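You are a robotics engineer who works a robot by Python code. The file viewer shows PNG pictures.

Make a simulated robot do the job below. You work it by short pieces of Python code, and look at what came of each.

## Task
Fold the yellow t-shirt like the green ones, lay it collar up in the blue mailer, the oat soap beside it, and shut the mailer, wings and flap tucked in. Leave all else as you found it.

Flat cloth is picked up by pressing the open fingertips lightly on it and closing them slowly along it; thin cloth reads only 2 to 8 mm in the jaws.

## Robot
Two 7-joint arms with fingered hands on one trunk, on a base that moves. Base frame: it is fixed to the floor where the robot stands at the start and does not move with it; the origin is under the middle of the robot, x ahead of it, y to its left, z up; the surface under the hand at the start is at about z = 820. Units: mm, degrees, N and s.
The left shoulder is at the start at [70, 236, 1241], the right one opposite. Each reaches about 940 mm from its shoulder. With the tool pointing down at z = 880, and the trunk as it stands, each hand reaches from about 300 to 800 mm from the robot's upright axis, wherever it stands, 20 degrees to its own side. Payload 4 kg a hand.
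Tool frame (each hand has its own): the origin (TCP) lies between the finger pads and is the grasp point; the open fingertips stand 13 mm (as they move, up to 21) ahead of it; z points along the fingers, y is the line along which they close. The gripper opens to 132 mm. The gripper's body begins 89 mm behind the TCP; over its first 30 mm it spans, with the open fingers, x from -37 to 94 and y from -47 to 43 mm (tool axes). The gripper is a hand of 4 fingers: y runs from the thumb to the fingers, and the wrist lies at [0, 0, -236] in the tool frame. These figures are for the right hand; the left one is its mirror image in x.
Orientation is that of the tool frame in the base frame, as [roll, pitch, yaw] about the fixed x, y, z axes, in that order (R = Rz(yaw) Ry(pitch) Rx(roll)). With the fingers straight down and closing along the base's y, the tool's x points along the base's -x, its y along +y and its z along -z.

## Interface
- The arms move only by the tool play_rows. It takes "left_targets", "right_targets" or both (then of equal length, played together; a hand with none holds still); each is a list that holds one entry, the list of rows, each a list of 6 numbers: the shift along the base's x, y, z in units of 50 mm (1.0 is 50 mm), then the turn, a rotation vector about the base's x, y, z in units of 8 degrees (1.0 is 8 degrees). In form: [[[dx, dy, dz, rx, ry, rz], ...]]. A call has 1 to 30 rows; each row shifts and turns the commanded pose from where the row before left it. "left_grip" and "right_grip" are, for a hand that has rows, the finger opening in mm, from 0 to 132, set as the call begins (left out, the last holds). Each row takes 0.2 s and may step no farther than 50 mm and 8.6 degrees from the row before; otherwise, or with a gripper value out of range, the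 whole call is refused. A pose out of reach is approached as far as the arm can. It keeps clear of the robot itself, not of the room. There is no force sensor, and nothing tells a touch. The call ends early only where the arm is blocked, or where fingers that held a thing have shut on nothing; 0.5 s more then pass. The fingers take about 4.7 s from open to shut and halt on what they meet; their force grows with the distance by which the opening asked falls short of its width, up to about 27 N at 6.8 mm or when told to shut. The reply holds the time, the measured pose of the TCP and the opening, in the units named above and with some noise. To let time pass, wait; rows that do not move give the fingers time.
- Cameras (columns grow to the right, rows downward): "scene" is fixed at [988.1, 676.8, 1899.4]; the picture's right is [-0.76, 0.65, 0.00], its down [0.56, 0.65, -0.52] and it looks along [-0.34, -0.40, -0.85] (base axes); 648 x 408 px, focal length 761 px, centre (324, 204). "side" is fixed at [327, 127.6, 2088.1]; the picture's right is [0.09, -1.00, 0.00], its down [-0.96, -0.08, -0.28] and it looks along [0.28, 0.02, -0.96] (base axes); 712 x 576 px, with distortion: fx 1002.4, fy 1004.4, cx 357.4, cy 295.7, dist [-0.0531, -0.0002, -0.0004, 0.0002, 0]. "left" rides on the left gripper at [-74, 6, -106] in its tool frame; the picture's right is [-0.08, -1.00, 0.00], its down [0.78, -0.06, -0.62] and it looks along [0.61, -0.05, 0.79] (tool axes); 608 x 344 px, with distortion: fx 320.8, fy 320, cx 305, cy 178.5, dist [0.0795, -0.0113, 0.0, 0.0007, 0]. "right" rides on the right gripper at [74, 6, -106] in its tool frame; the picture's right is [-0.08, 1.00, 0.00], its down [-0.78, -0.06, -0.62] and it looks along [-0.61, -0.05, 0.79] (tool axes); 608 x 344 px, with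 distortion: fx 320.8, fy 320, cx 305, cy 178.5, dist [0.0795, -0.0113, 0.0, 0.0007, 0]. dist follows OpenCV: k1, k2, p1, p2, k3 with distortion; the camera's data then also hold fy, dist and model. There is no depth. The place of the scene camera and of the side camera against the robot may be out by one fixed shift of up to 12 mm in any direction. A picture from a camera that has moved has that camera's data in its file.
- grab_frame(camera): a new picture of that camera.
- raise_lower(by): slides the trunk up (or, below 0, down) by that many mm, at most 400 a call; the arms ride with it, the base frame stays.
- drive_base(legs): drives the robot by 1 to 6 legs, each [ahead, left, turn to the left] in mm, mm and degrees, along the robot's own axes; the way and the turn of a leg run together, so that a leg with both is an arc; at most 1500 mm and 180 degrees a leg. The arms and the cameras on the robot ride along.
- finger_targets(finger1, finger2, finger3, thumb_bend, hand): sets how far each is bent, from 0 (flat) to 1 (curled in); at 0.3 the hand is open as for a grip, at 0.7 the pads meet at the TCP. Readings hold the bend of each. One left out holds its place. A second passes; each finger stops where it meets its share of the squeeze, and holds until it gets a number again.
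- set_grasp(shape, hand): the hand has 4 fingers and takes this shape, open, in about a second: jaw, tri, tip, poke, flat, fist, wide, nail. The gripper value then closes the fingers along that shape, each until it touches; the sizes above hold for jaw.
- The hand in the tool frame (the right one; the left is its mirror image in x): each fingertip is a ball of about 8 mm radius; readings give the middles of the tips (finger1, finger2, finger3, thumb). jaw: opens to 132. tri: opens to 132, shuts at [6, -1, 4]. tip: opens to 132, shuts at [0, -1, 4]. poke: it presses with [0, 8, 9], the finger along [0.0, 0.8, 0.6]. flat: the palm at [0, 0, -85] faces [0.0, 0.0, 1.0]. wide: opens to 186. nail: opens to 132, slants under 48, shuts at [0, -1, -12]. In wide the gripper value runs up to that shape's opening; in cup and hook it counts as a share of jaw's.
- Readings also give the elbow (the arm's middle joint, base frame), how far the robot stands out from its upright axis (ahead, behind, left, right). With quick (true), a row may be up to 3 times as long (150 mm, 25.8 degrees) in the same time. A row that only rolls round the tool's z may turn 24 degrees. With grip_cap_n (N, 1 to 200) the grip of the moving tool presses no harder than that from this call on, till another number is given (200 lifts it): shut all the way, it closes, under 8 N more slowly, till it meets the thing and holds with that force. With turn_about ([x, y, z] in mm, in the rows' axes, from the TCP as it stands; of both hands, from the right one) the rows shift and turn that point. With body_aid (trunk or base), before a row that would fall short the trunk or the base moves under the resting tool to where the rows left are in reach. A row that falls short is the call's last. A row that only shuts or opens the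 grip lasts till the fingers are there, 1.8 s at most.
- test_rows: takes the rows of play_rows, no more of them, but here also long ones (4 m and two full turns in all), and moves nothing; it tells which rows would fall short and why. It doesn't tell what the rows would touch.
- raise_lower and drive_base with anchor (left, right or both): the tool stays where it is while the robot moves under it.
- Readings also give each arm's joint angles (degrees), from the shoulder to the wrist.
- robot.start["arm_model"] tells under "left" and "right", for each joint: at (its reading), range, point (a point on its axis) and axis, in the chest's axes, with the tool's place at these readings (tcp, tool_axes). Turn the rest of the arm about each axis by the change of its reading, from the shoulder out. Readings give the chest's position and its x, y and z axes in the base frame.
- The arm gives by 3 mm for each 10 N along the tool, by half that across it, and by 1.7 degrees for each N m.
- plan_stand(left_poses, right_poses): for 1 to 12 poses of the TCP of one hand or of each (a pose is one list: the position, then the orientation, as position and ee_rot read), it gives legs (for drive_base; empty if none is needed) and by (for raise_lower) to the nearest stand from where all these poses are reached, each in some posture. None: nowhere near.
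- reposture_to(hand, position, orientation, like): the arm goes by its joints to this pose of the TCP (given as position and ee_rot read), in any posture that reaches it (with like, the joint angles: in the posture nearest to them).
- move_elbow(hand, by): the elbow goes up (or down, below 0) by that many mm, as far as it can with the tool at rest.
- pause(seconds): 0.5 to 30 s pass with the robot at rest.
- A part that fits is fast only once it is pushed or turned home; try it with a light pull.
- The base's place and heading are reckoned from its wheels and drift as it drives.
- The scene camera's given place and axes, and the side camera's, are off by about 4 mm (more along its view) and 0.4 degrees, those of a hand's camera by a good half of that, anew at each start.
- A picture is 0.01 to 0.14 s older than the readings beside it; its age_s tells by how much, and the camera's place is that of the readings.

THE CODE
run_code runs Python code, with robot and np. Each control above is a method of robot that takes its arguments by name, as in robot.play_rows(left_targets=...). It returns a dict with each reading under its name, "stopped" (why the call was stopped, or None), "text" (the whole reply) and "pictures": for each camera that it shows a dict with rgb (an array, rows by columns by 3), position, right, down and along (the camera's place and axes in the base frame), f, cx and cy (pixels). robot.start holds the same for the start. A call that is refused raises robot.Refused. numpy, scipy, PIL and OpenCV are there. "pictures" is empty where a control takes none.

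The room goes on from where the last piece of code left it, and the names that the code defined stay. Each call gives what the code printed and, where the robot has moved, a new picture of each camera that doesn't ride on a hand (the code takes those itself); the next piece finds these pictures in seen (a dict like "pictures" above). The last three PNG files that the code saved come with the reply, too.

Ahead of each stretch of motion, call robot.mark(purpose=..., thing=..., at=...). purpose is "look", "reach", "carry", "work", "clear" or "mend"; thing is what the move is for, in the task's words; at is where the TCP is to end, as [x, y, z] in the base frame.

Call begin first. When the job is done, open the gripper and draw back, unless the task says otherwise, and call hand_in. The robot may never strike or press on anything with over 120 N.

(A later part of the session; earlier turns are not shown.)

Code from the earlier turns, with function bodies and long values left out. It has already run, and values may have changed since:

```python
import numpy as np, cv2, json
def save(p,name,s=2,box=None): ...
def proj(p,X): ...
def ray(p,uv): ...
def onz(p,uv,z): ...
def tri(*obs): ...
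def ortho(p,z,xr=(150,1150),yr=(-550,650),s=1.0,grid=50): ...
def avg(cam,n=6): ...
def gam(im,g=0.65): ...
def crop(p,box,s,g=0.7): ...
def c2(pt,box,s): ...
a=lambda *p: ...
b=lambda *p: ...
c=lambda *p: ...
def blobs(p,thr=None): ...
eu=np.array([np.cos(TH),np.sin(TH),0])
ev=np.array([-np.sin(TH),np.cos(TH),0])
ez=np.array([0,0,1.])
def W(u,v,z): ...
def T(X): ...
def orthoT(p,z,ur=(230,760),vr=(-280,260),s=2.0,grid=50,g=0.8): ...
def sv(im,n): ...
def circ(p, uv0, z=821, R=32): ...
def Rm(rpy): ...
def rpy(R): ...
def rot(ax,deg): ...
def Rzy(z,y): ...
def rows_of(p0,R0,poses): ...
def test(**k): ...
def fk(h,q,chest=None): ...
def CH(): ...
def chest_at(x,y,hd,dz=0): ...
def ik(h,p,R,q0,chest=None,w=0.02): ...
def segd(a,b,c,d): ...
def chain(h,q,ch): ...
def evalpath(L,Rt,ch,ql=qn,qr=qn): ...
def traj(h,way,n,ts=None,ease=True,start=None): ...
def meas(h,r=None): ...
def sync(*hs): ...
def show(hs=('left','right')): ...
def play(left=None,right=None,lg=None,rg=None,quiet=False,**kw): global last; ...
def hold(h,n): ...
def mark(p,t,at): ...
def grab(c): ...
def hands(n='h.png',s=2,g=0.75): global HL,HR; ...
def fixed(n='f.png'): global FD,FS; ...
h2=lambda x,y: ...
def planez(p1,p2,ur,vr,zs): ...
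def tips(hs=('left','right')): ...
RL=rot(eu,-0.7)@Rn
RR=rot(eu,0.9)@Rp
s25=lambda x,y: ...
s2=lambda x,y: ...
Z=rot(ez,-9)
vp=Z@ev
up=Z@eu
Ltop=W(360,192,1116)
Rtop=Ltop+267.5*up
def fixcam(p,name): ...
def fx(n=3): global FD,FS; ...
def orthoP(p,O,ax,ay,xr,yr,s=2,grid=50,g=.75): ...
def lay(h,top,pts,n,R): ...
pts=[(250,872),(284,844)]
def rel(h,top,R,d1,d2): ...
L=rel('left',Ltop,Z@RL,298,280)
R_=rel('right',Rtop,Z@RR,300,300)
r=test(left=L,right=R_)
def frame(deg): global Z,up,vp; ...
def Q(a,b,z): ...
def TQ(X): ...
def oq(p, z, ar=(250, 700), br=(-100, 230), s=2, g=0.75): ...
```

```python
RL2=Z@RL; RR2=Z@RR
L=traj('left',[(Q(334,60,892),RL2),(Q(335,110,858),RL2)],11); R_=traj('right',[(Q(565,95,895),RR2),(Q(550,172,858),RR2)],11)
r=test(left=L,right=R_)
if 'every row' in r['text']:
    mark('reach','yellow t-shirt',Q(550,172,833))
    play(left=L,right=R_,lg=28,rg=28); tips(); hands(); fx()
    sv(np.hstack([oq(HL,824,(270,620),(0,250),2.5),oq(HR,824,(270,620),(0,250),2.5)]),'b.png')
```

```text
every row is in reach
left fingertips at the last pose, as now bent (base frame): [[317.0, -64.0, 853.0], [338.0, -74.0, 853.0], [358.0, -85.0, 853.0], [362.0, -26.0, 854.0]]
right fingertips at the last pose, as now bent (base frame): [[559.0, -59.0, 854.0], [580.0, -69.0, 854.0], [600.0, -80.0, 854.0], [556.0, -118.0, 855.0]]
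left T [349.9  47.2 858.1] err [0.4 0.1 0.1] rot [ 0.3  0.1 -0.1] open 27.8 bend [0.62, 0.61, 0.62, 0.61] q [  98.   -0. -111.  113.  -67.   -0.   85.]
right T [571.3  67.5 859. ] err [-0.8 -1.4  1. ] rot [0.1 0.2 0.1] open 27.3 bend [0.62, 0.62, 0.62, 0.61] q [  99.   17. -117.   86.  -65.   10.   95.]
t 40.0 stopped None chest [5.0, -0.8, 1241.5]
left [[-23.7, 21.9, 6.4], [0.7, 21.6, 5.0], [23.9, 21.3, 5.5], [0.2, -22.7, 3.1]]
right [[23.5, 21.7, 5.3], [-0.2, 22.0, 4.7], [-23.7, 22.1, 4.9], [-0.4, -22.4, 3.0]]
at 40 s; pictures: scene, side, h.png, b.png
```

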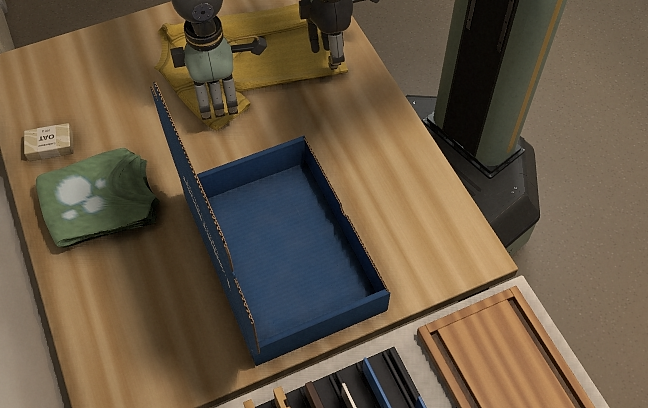

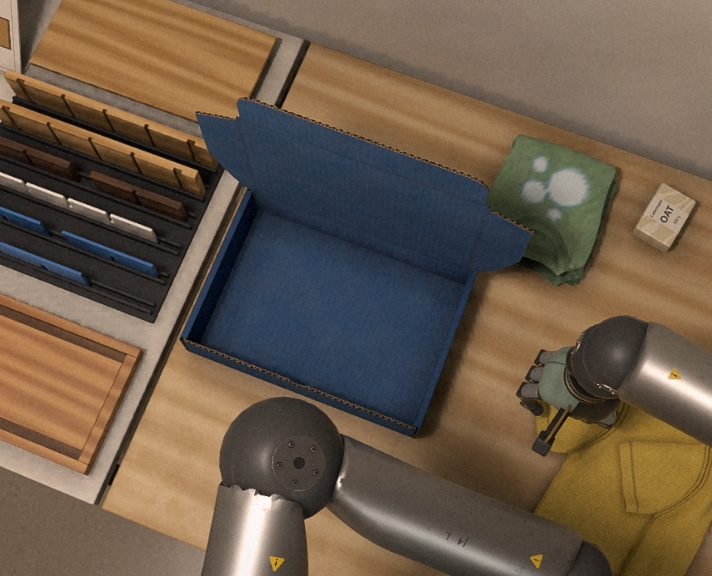

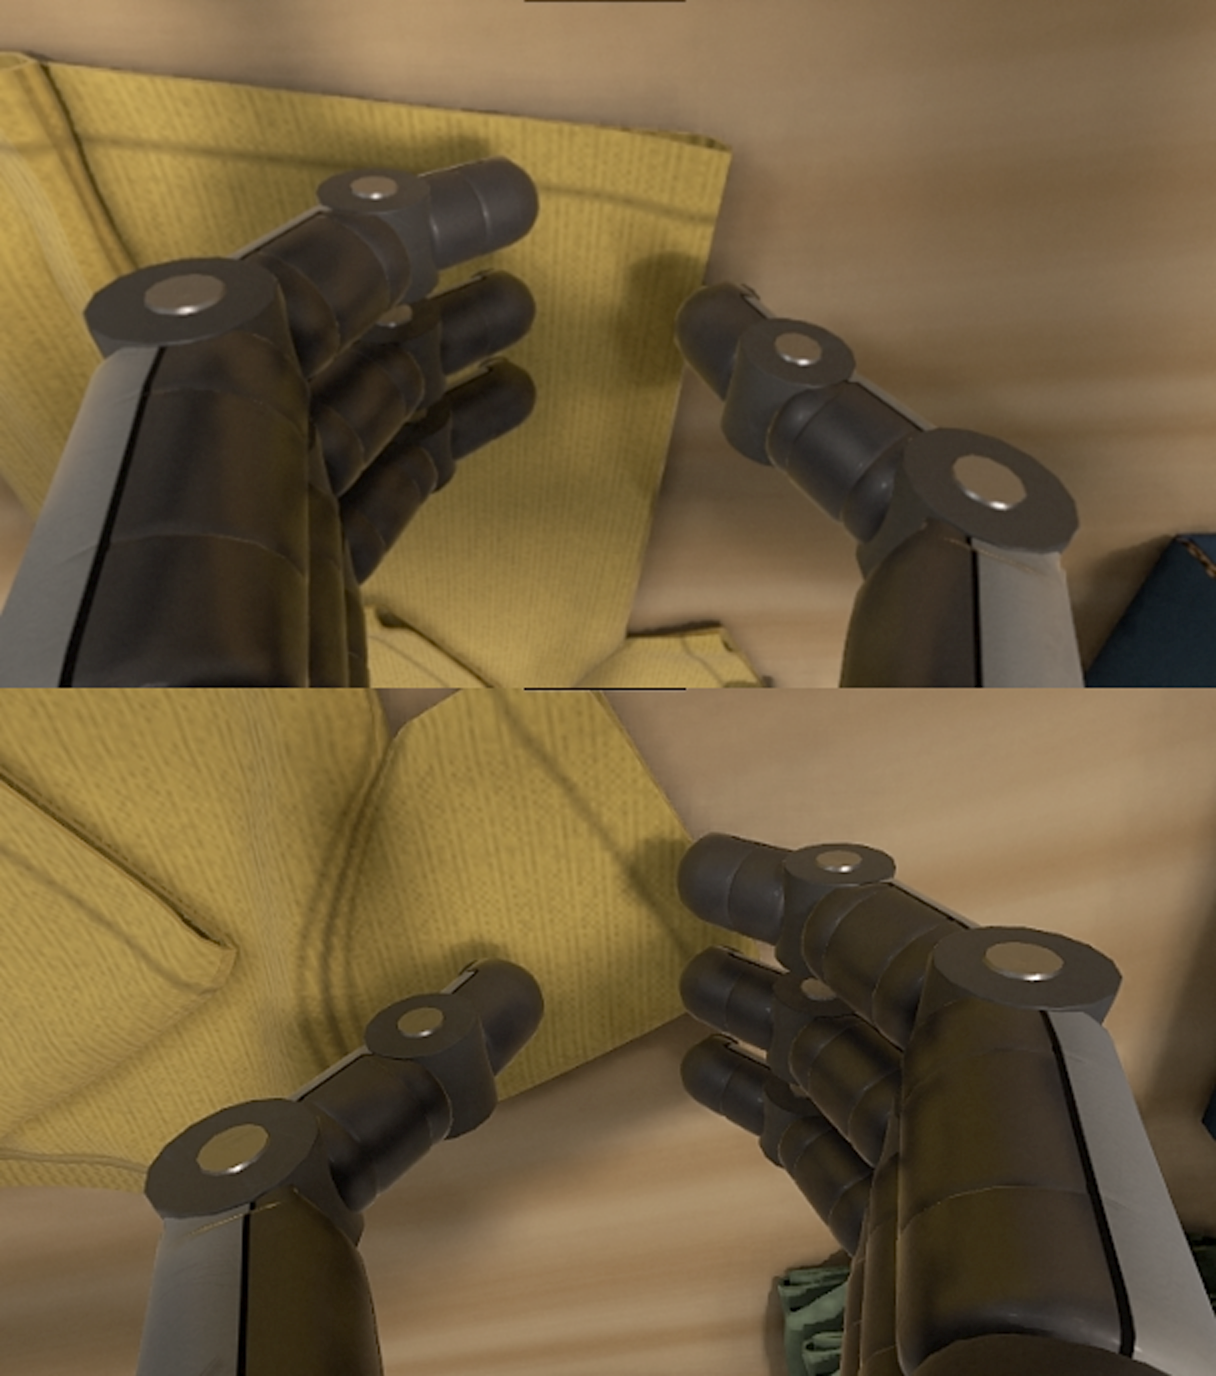

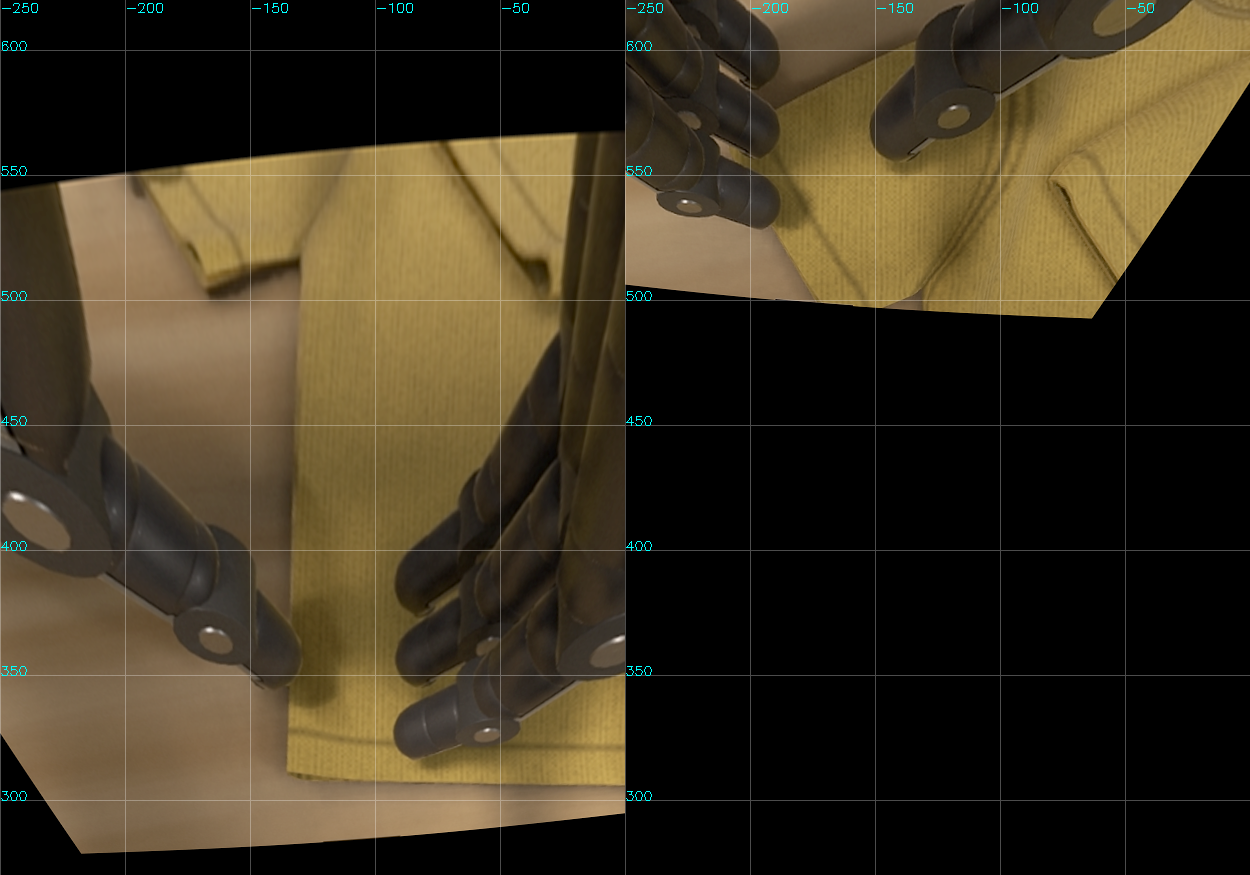

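```python
play(left=traj('left',[(Q(334,109,833.3),RL2)],5),right=traj('right',[(Q(549,173,833),RR2)],5))
play(left=traj('left',[(Q(334,102,833.3),RL2)],4,ease=False)+[(Q(334,102,833.3),RL2)]*3,right=traj('right',[(Q(549,166,833),RR2)],4,ease=False)+[(Q(549,166,833),RR2)]*3,lg=0,rg=0); tips()
hands()
```

```text
left T [348.8  45.8 835.1] err [ 0.5 -0.5  1.8] rot [ 0.1  0.  -0.1] open 27.8 bend [0.62, 0.62, 0.62, 0.61] q [  96.   -1. -113.  111.  -65.   -2.   84.]
right T [571.1  68.7 835.9] err [-0.2 -1.4  2.9] rot [ 0.1  0.2 -0. ] open 27.5 bend [0.62, 0.62, 0.62, 0.61] q [  97.   16. -118.   84.  -64.    9.   95.]
t 41.5 stopped None chest [4.1, -0.4, 1240.2]
left T [346.9  37.9 835.3] err [-0.1 -1.5  2. ] rot [ 0.   0.1 -0.1] open 0.0 bend [0.72, 0.7, 0.72, 0.7] q [  96.   -2. -113.  111.  -65.   -2.   85.]
right T [569.6  61.  836.8] err [-0.5 -2.2  3.8] rot [ 0.1  0.  -0. ] open 0.0 bend [0.77, 0.69, 0.77, 0.7] q [  97.   18. -118.   86.  -64.    8.   95.]
t 43.4 stopped None chest [3.7, -0.8, 1240.1]
left [[-23.1, 2.0, 4.7], [-0.2, 8.4, 5.4], [22.7, 4.0, 5.4], [-0.7, -11.1, 4.4]]
right [[22.8, -8.3, 1.7], [0.1, 9.1, 5.8], [-22.8, -7.9, 1.0], [-0.4, -7.5, 4.0]]
at 44 s; pictures: scene, side, h.png
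```

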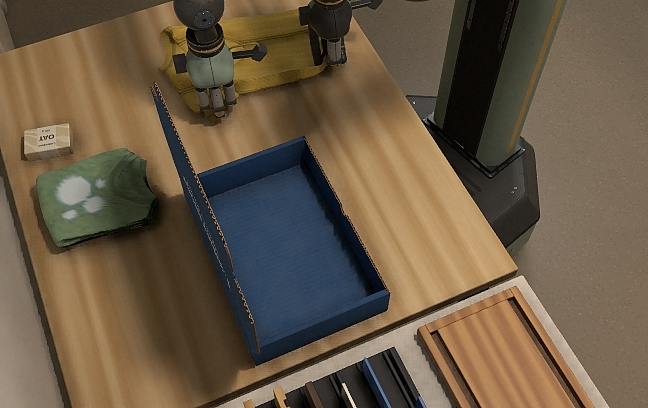

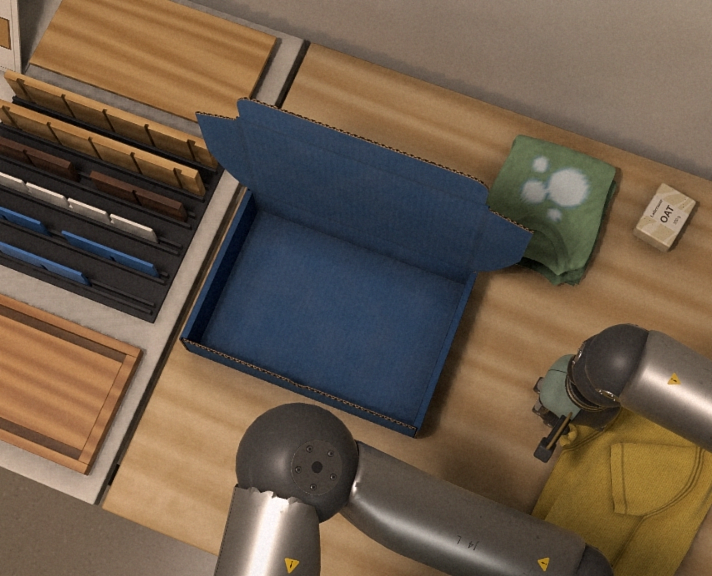

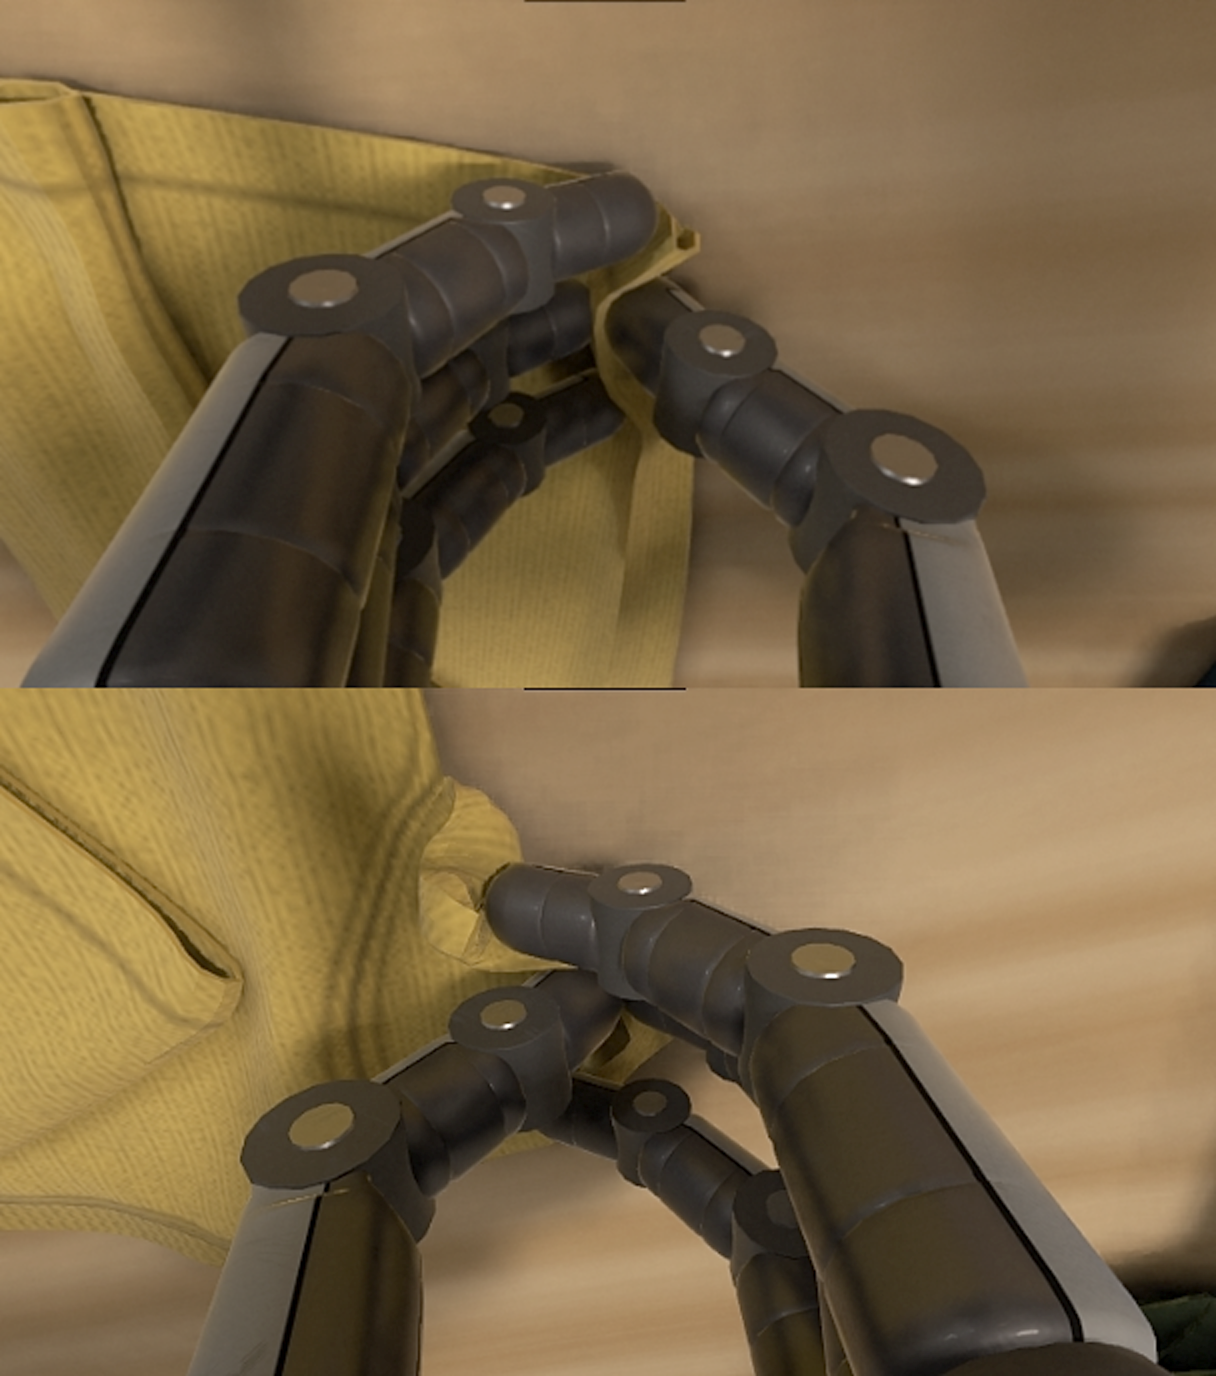

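```python
mark('work','yellow t-shirt',Q(549,5,848))
L=traj('left',[(Q(334,98,848),RL2),(Q(334,83,860),RL2)],9,ts=[.5,1]); R_=traj('right',[(Q(549,143,874),RR2),(Q(549,92,895),RR2)],9,ts=[.5,1])
play(left=L,right=R_); tips(); hands(); fx()
sv(np.hstack([oq(FS,825),oq(FD,825)]),'a.png')
```

```text
left T [343.7  20.2 860.3] err [ 0.2 -0.5  0.3] rot [ 0.3  0.1 -0.2] open 0.0 bend [0.78, 0.64, 0.77, 0.74] q [  98.   -4. -110.  111.  -68.    0.   88.]
right T [555.9 -11.5 896.5] err [-0.7 -1.9  1.5] rot [0.1 0.  0.1] open 0.0 bend [0.79, 0.65, 0.79, 0.74] q [ 105.   31. -117.  101.  -68.    9.   95.]
t 46.3 stopped None chest [4.5, -1.4, 1240.7]
left [[-22.9, -9.3, -1.3], [-0.6, 16.3, 7.8], [22.5, -7.1, -0.3], [-0.4, 5.1, -1.3]]
right [[23.7, -12.5, -1.8], [0.8, 13.8, 9.0], [-23.1, -13.2, -2.1], [-0.2, 0.8, 0.1]]
at 46 s; pictures: scene, side, h.png, a.png
```

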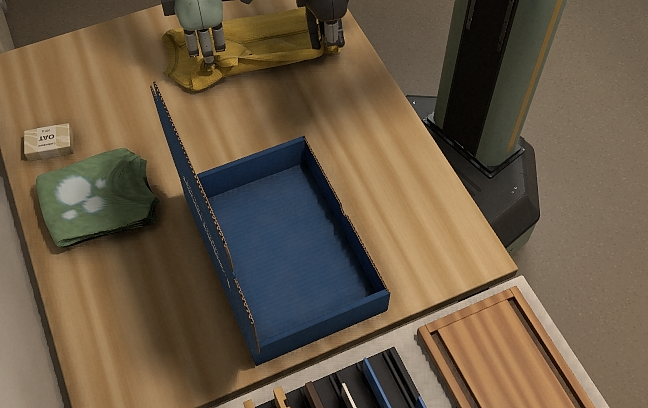

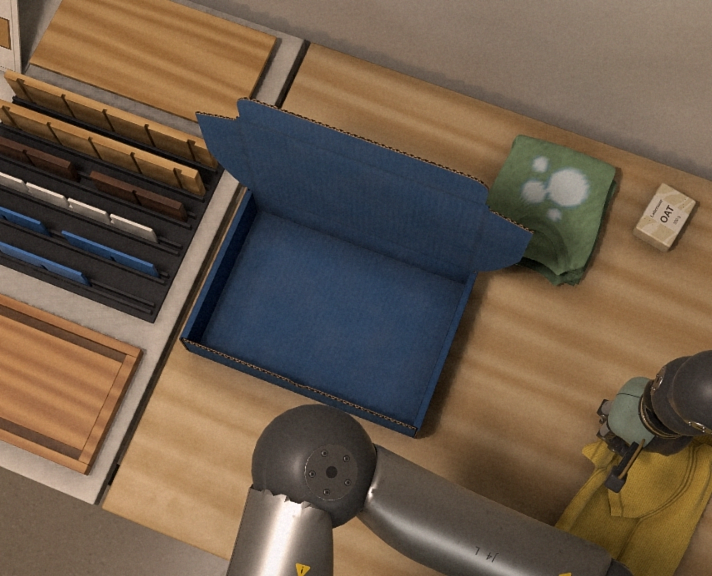

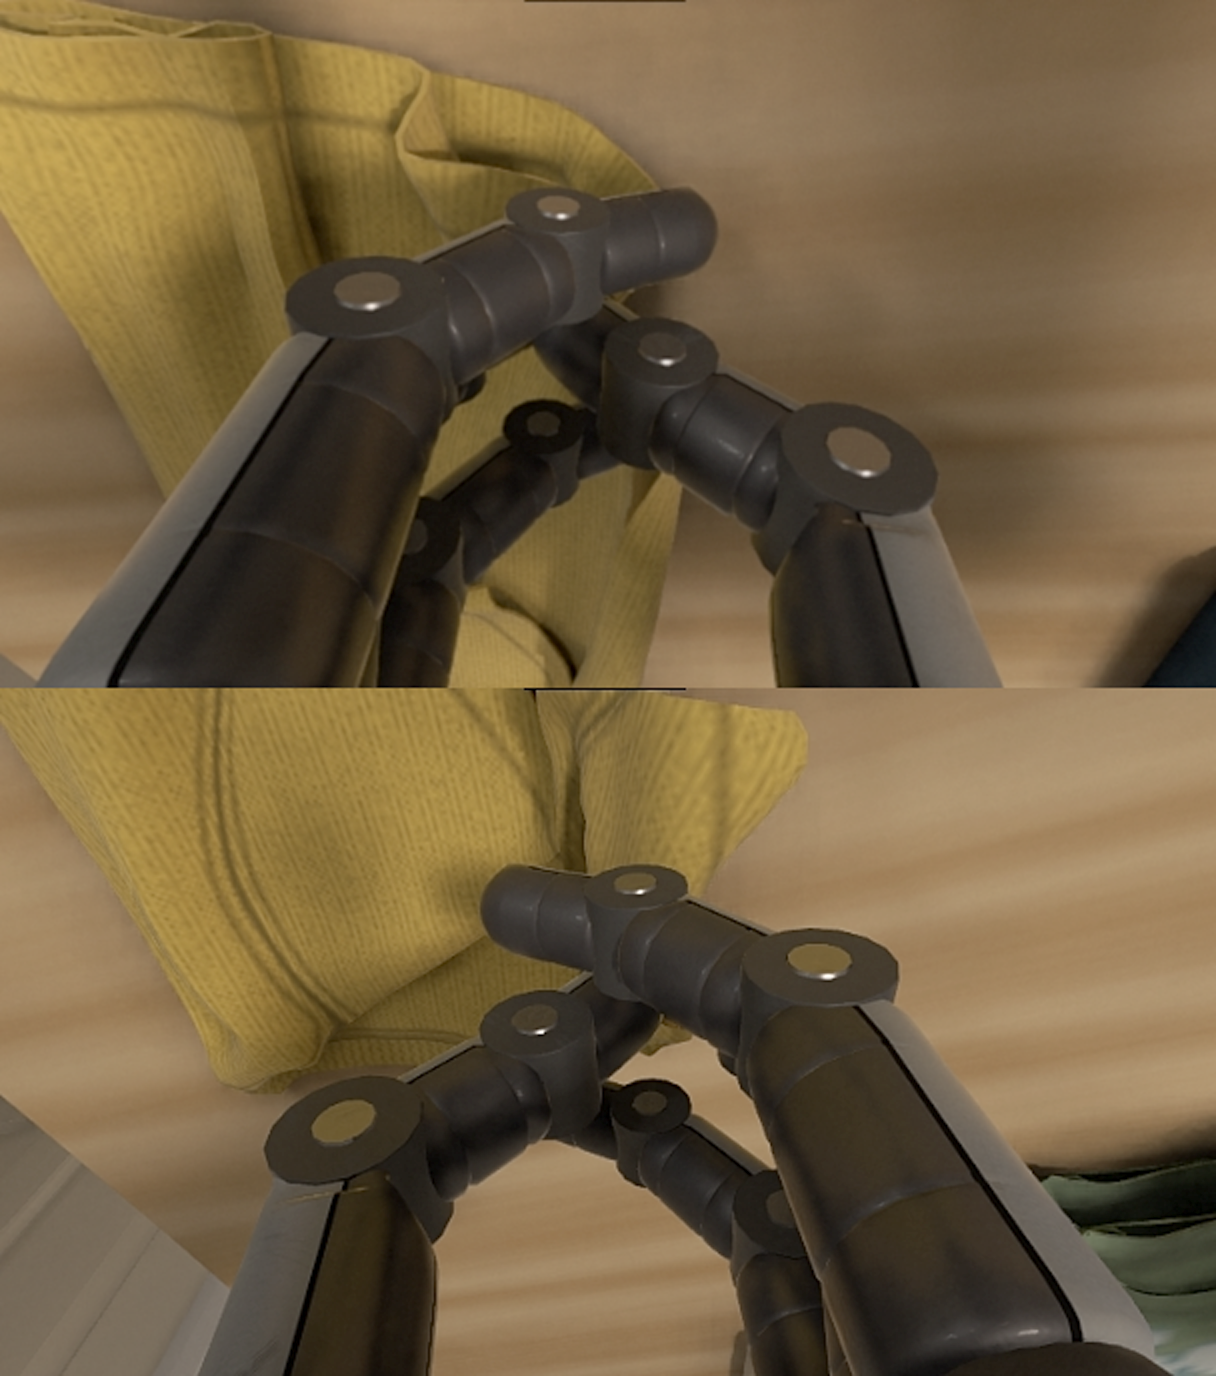

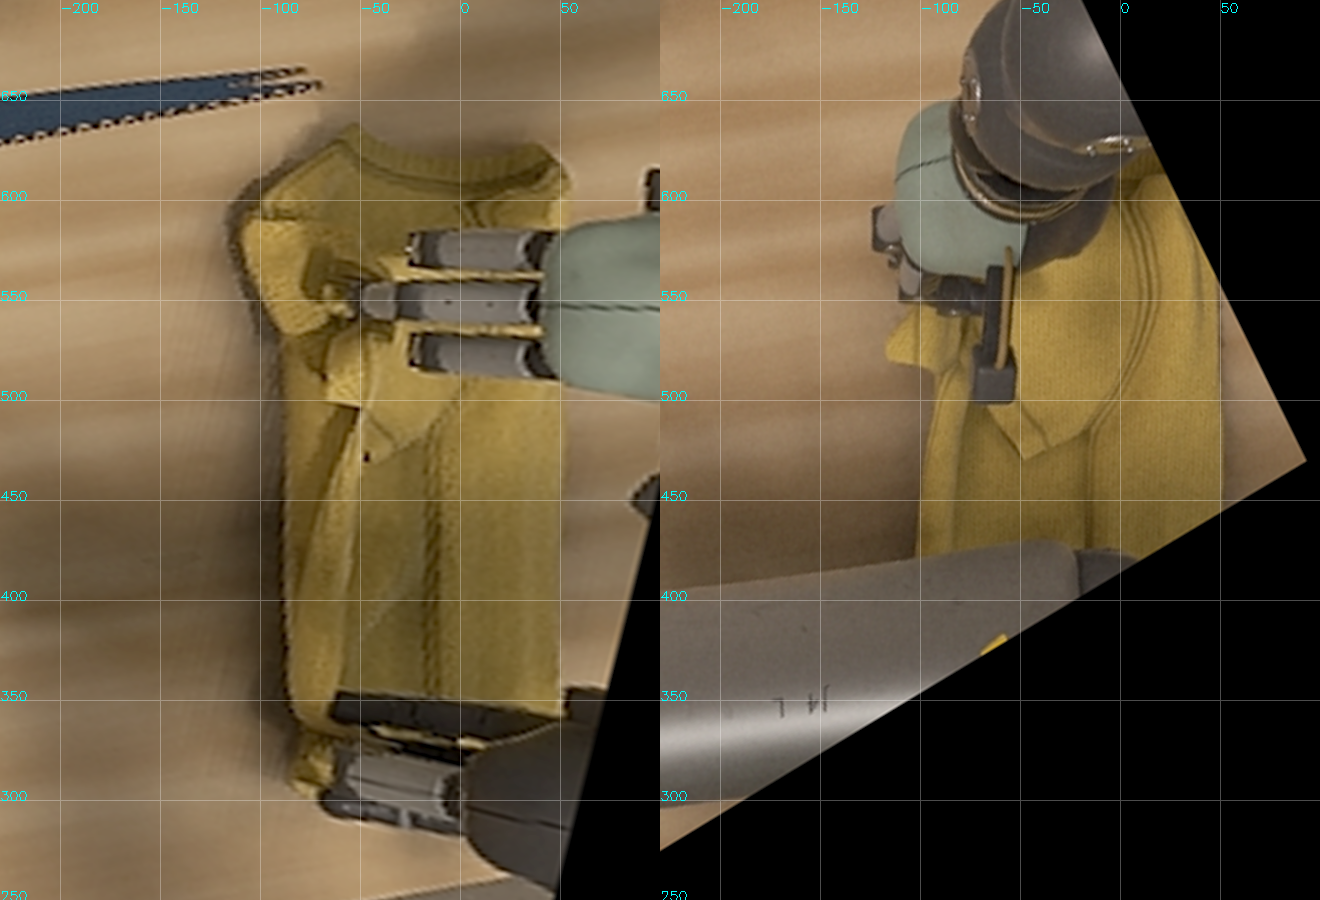

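```python
L=traj('left',[(Q(332,70,858),RL2),(Q(330,61,851),RL2)],8,ts=[.5,1]); R_=traj('right',[(Q(551,45,888),RR2),(Q(552,8,864),RR2)],8,ts=[.5,1])
play(left=L,right=R_); tips(); hands(); fx()
sv(np.hstack([oq(FS,827,br=(-100,150),s=2.5),oq(FD,829,br=(-100,150),s=2.5)]),'a.png')
```

```text
left T [336.4  -0.7 850.7] err [ 0.8 -0.5 -0.3] rot [ 0.2  0.1 -0.2] open 0.0 bend [0.78, 0.64, 0.77, 0.74] q [  97.   -8. -110.  109.  -68.   -0.   89.]
right T [543.8 -95.1 865. ] err [-0.4 -2.4  1. ] rot [ 0.1 -0.   0.1] open 0.0 bend [0.79, 0.65, 0.79, 0.74] q [ 105.   43. -122.  109.  -65.    3.   90.]
t 48.4 stopped None chest [4.5, -1.8, 1240.7]
left [[-22.9, -9.3, -1.3], [-0.6, 16.3, 7.8], [22.9, -8.1, 0.0], [-0.4, 5.1, -1.3]]
right [[23.7, -12.5, -1.8], [0.8, 13.8, 9.0], [-23.1, -13.2, -2.1], [-0.2, 0.8, 0.1]]
at 48 s; pictures: scene, side, h.png, a.png
```

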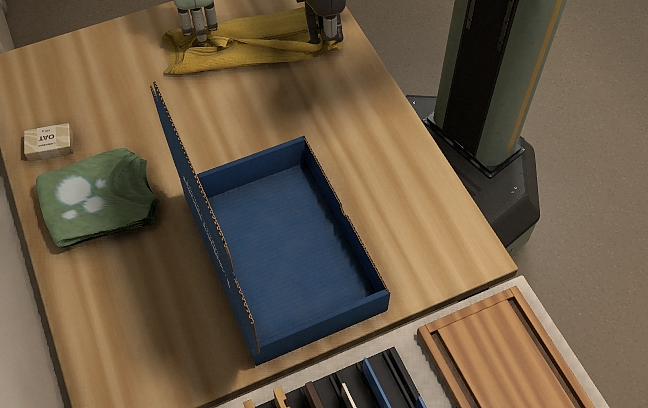

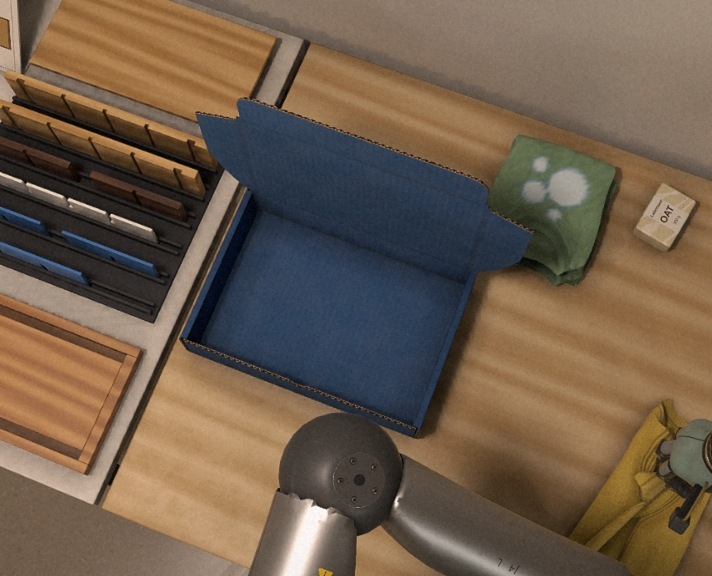

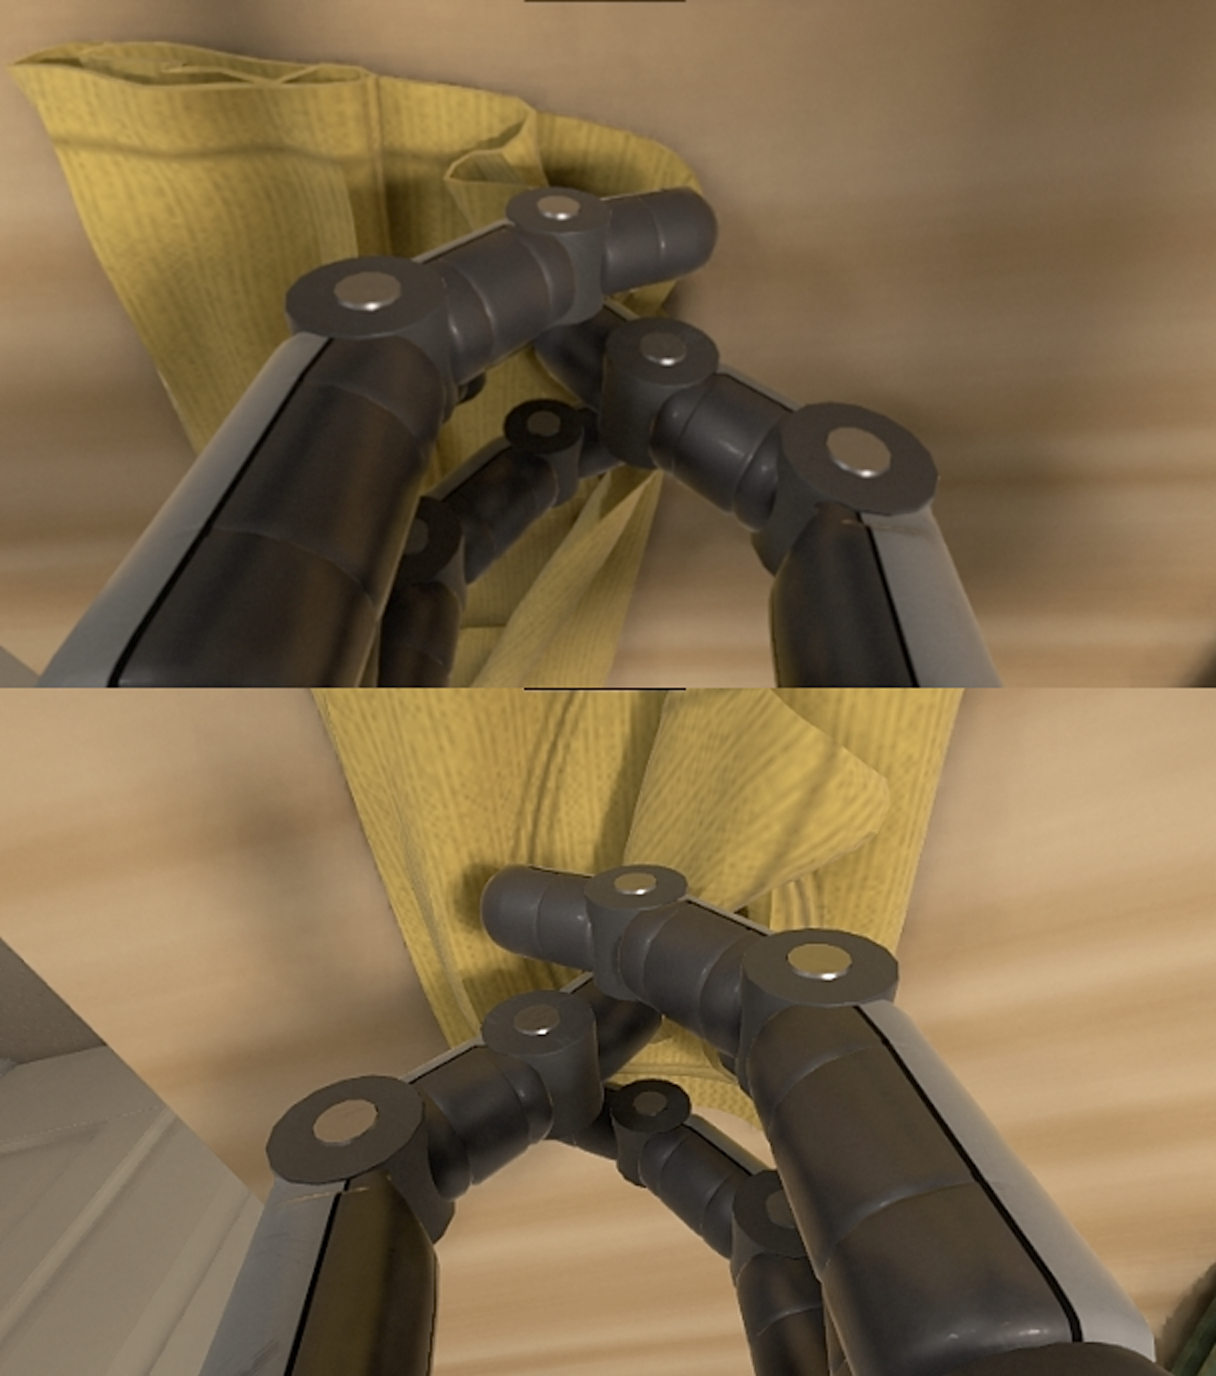

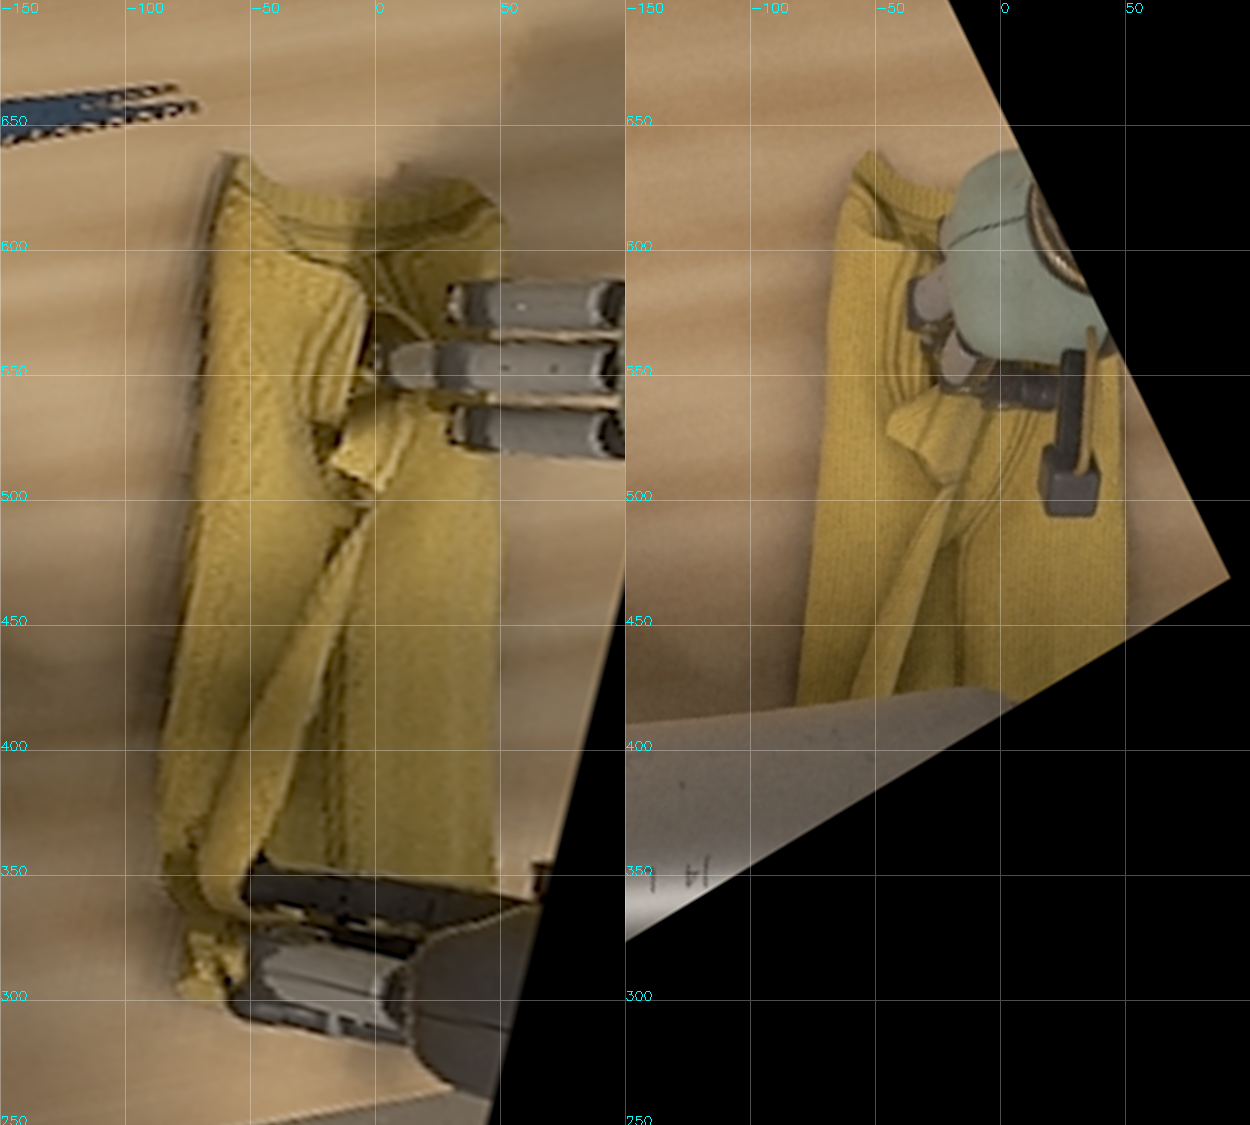

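```python
L=traj('left',[(Q(329,60,849),RL2)],8); R_=traj('right',[(Q(553,26,868),RR2),(Q(553,43,858),RR2)],8,ts=[.5,1])
play(left=L,right=R_); hands(); fx()
sv(np.hstack([oq(FS,827,br=(-100,150),s=2.5),oq(FD,829,br=(-100,150),s=2.5)]),'a.png')
```

```text
left T [335.4  -1.8 849.4] err [ 1.  -0.9  0.4] rot [ 0.2  0.1 -0.2] open 0.0 bend [0.78, 0.64, 0.77, 0.74] q [  96.   -8. -110.  109.  -68.   -1.   90.]
right T [551.3 -60.2 859.5] err [-0.2 -1.7  1.5] rot [0.  0.1 0.1] open 0.0 bend [0.79, 0.65, 0.79, 0.74] q [ 102.   38. -120.  104.  -65.    4.   92.]
t 50.3 stopped None chest [4.6, -1.5, 1240.7]
at 51 s; pictures: scene, side, h.png, a.png
```

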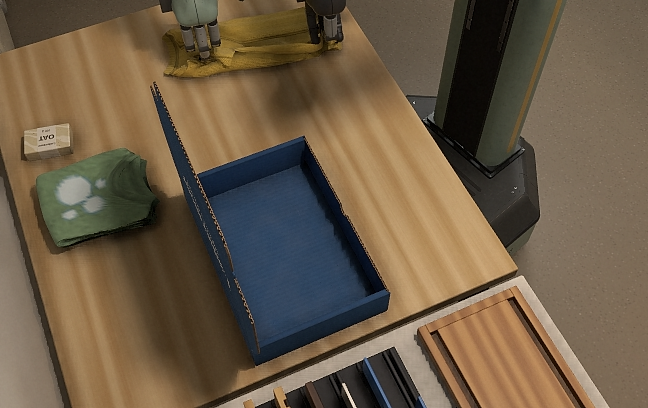

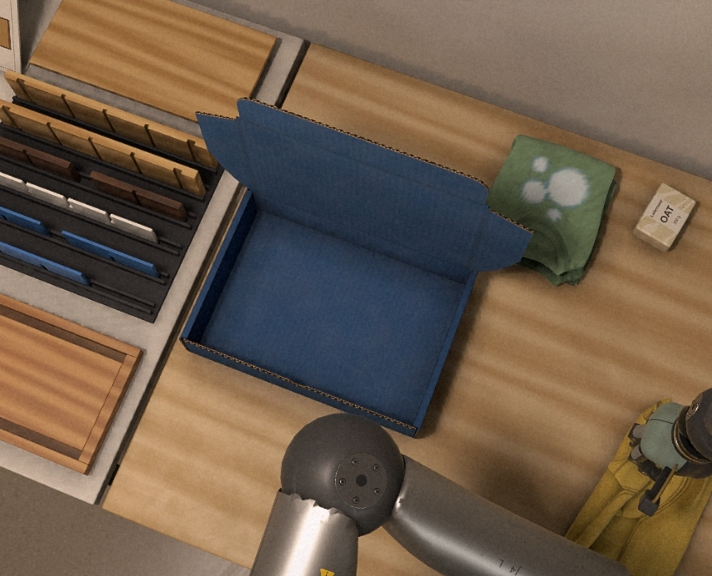

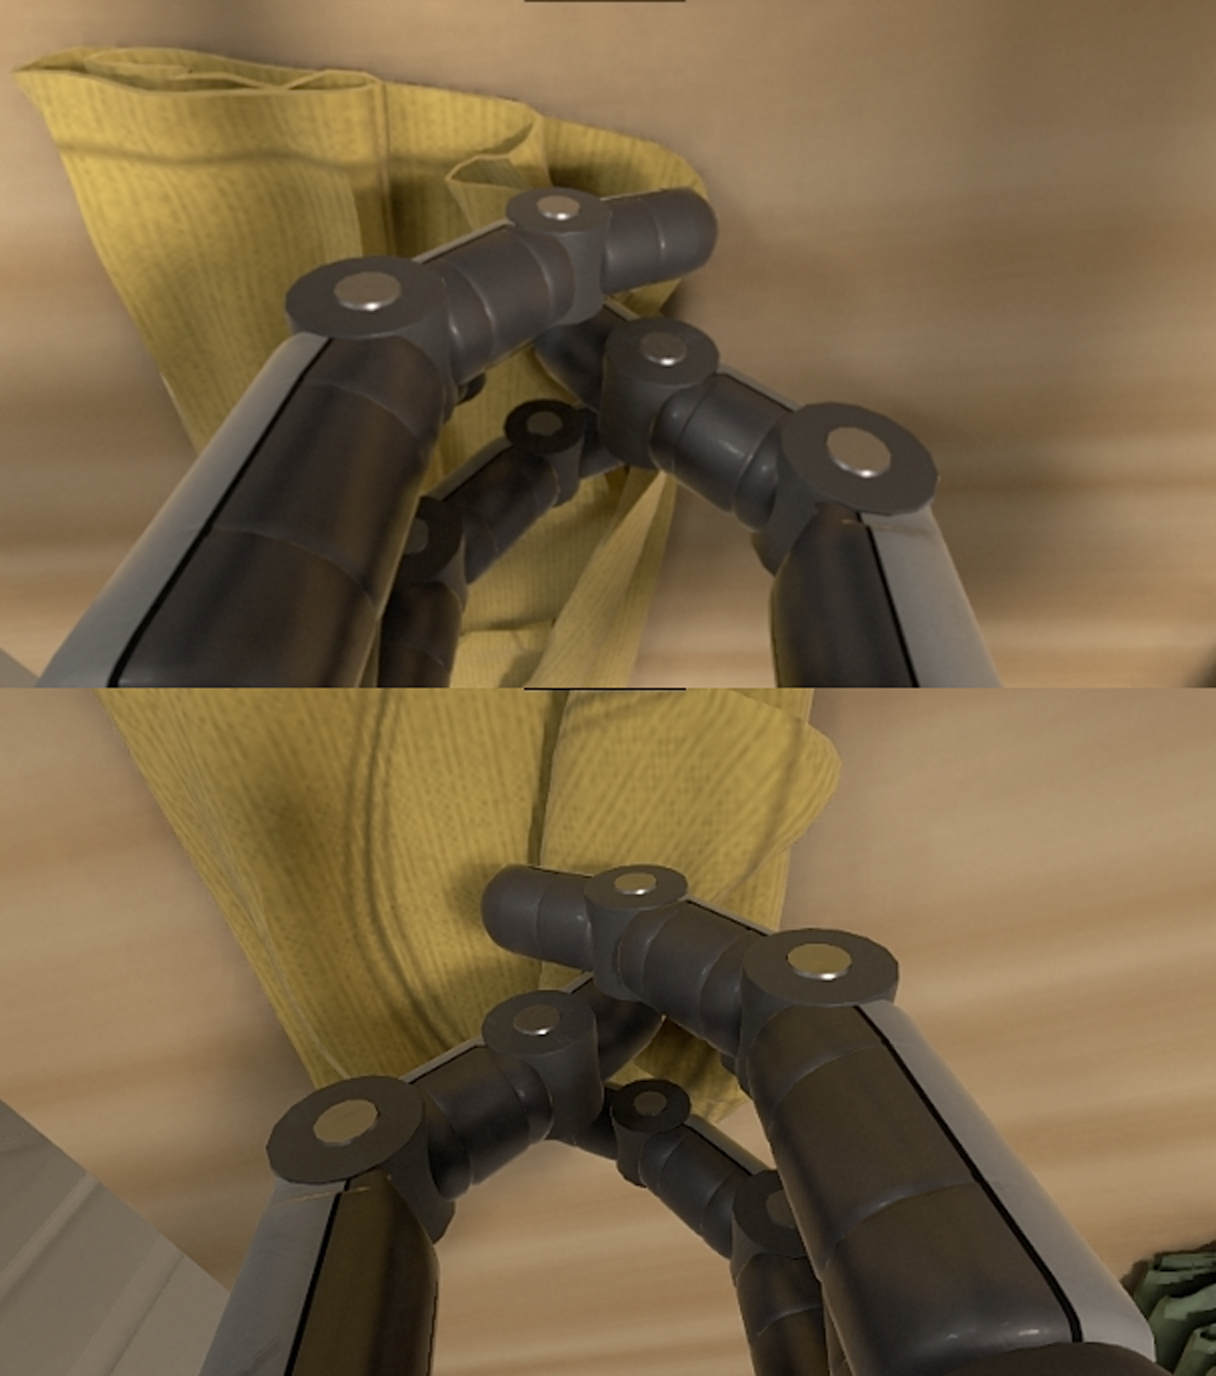

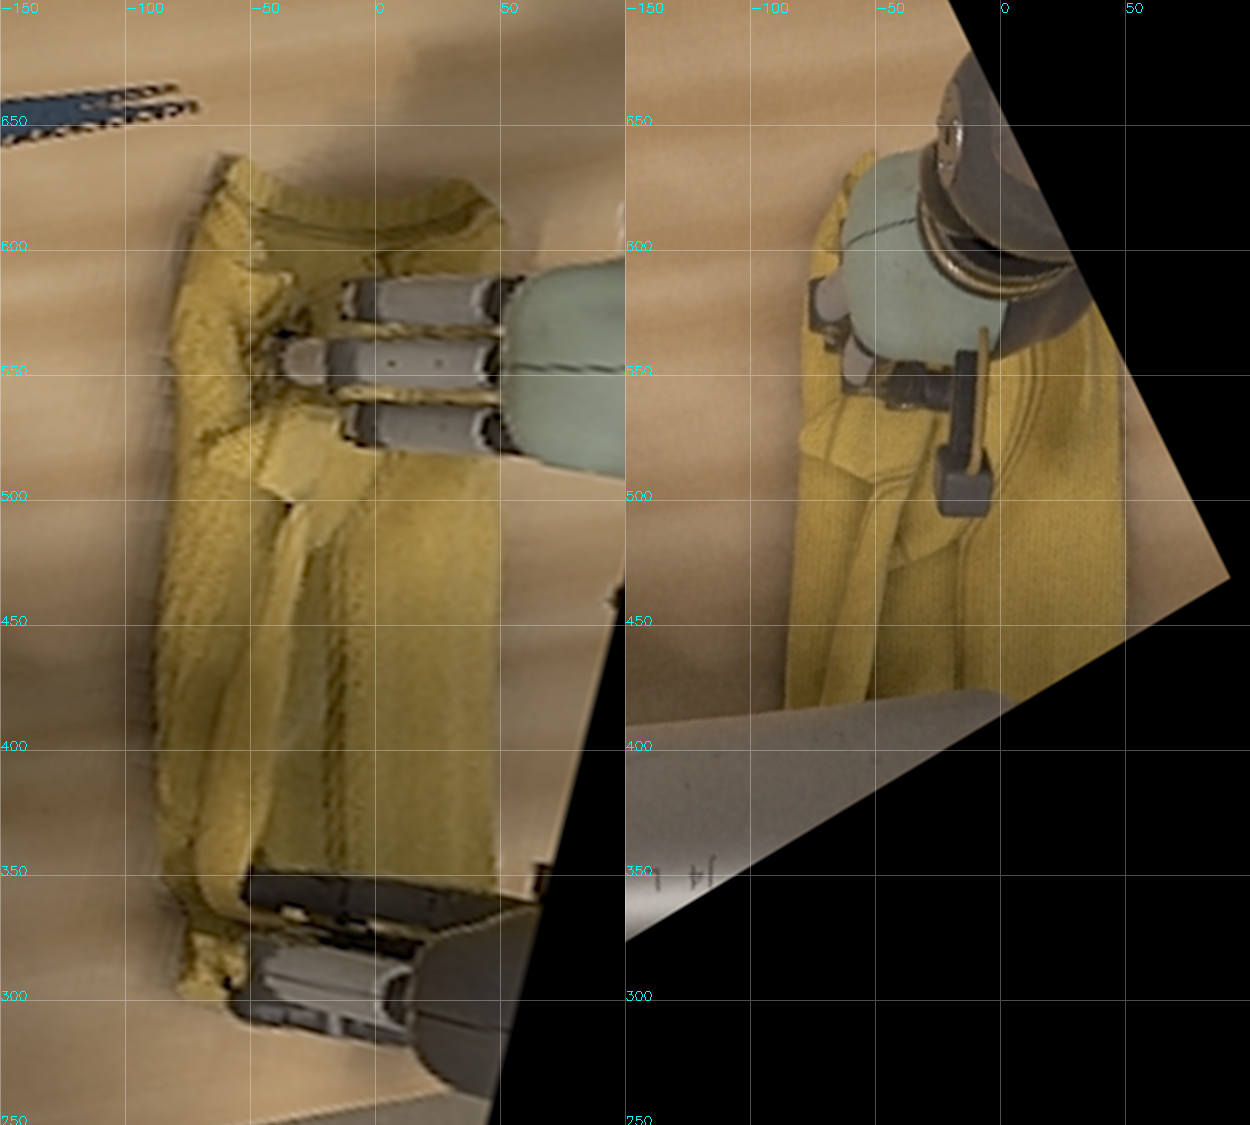

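```python
tl=rot(up,-14)
L=traj('left',[(Q(330,53,850),rot(up,-8)@RL2),(Q(330,22,852),tl@RL2),(Q(332,12,905),rot(up,-6)@RL2)],17,ts=[.3,.65,1],ease=False)
R_=traj('right',[(Q(552,40,857),rot(up,-8)@RR2),(Q(548,0,857),tl@RR2),(Q(556,-12,910),rot(up,-6)@RR2)],17,ts=[.3,.65,1],ease=False)
r=test(left=L,right=R_)
if 'every row' in r['text']:
    mark('clear','yellow t-shirt',R_[-1][0])
    play(left=L,right=R_,lg=28,rg=30); hands(); fx()
    sv(np.hstack([oq(FS,829,br=(-100,150),s=2.5),oq(FD,829,br=(-100,150),s=2.5)]),'a.png')
```

```text
every row is in reach
left fingertips at the last pose, as now bent (base frame): [[287.0, -119.0, 905.0], [295.0, -153.0, 899.0], [327.0, -141.0, 904.0], [301.0, -142.0, 907.0]]
right fingertips at the last pose, as now bent (base frame): [[465.0, -261.0, 914.0], [497.0, -248.0, 900.0], [506.0, -282.0, 914.0], [492.0, -259.0, 911.0]]
left T [329.1 -49.3 905. ] err [ 0.5 -0.6  0. ] rot [ 0.2 -0.1  0. ] open 28.7 bend [0.61, 0.61, 0.62, 0.61] q [  99.   -9. -102.  110.  -68.    3.   92.]
right T [ 544.  -114.7  911. ] err [-0.5 -1.6  1. ] rot [ 0.  -0.1  0.1] open 29.9 bend [0.61, 0.61, 0.61, 0.61] q [ 109.   42. -121.  109.  -74.    8.   90.]
t 54.5 stopped None chest [3.9, -2.2, 1246.9]
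at 54 s; pictures: scene, side, h.png, a.png
```

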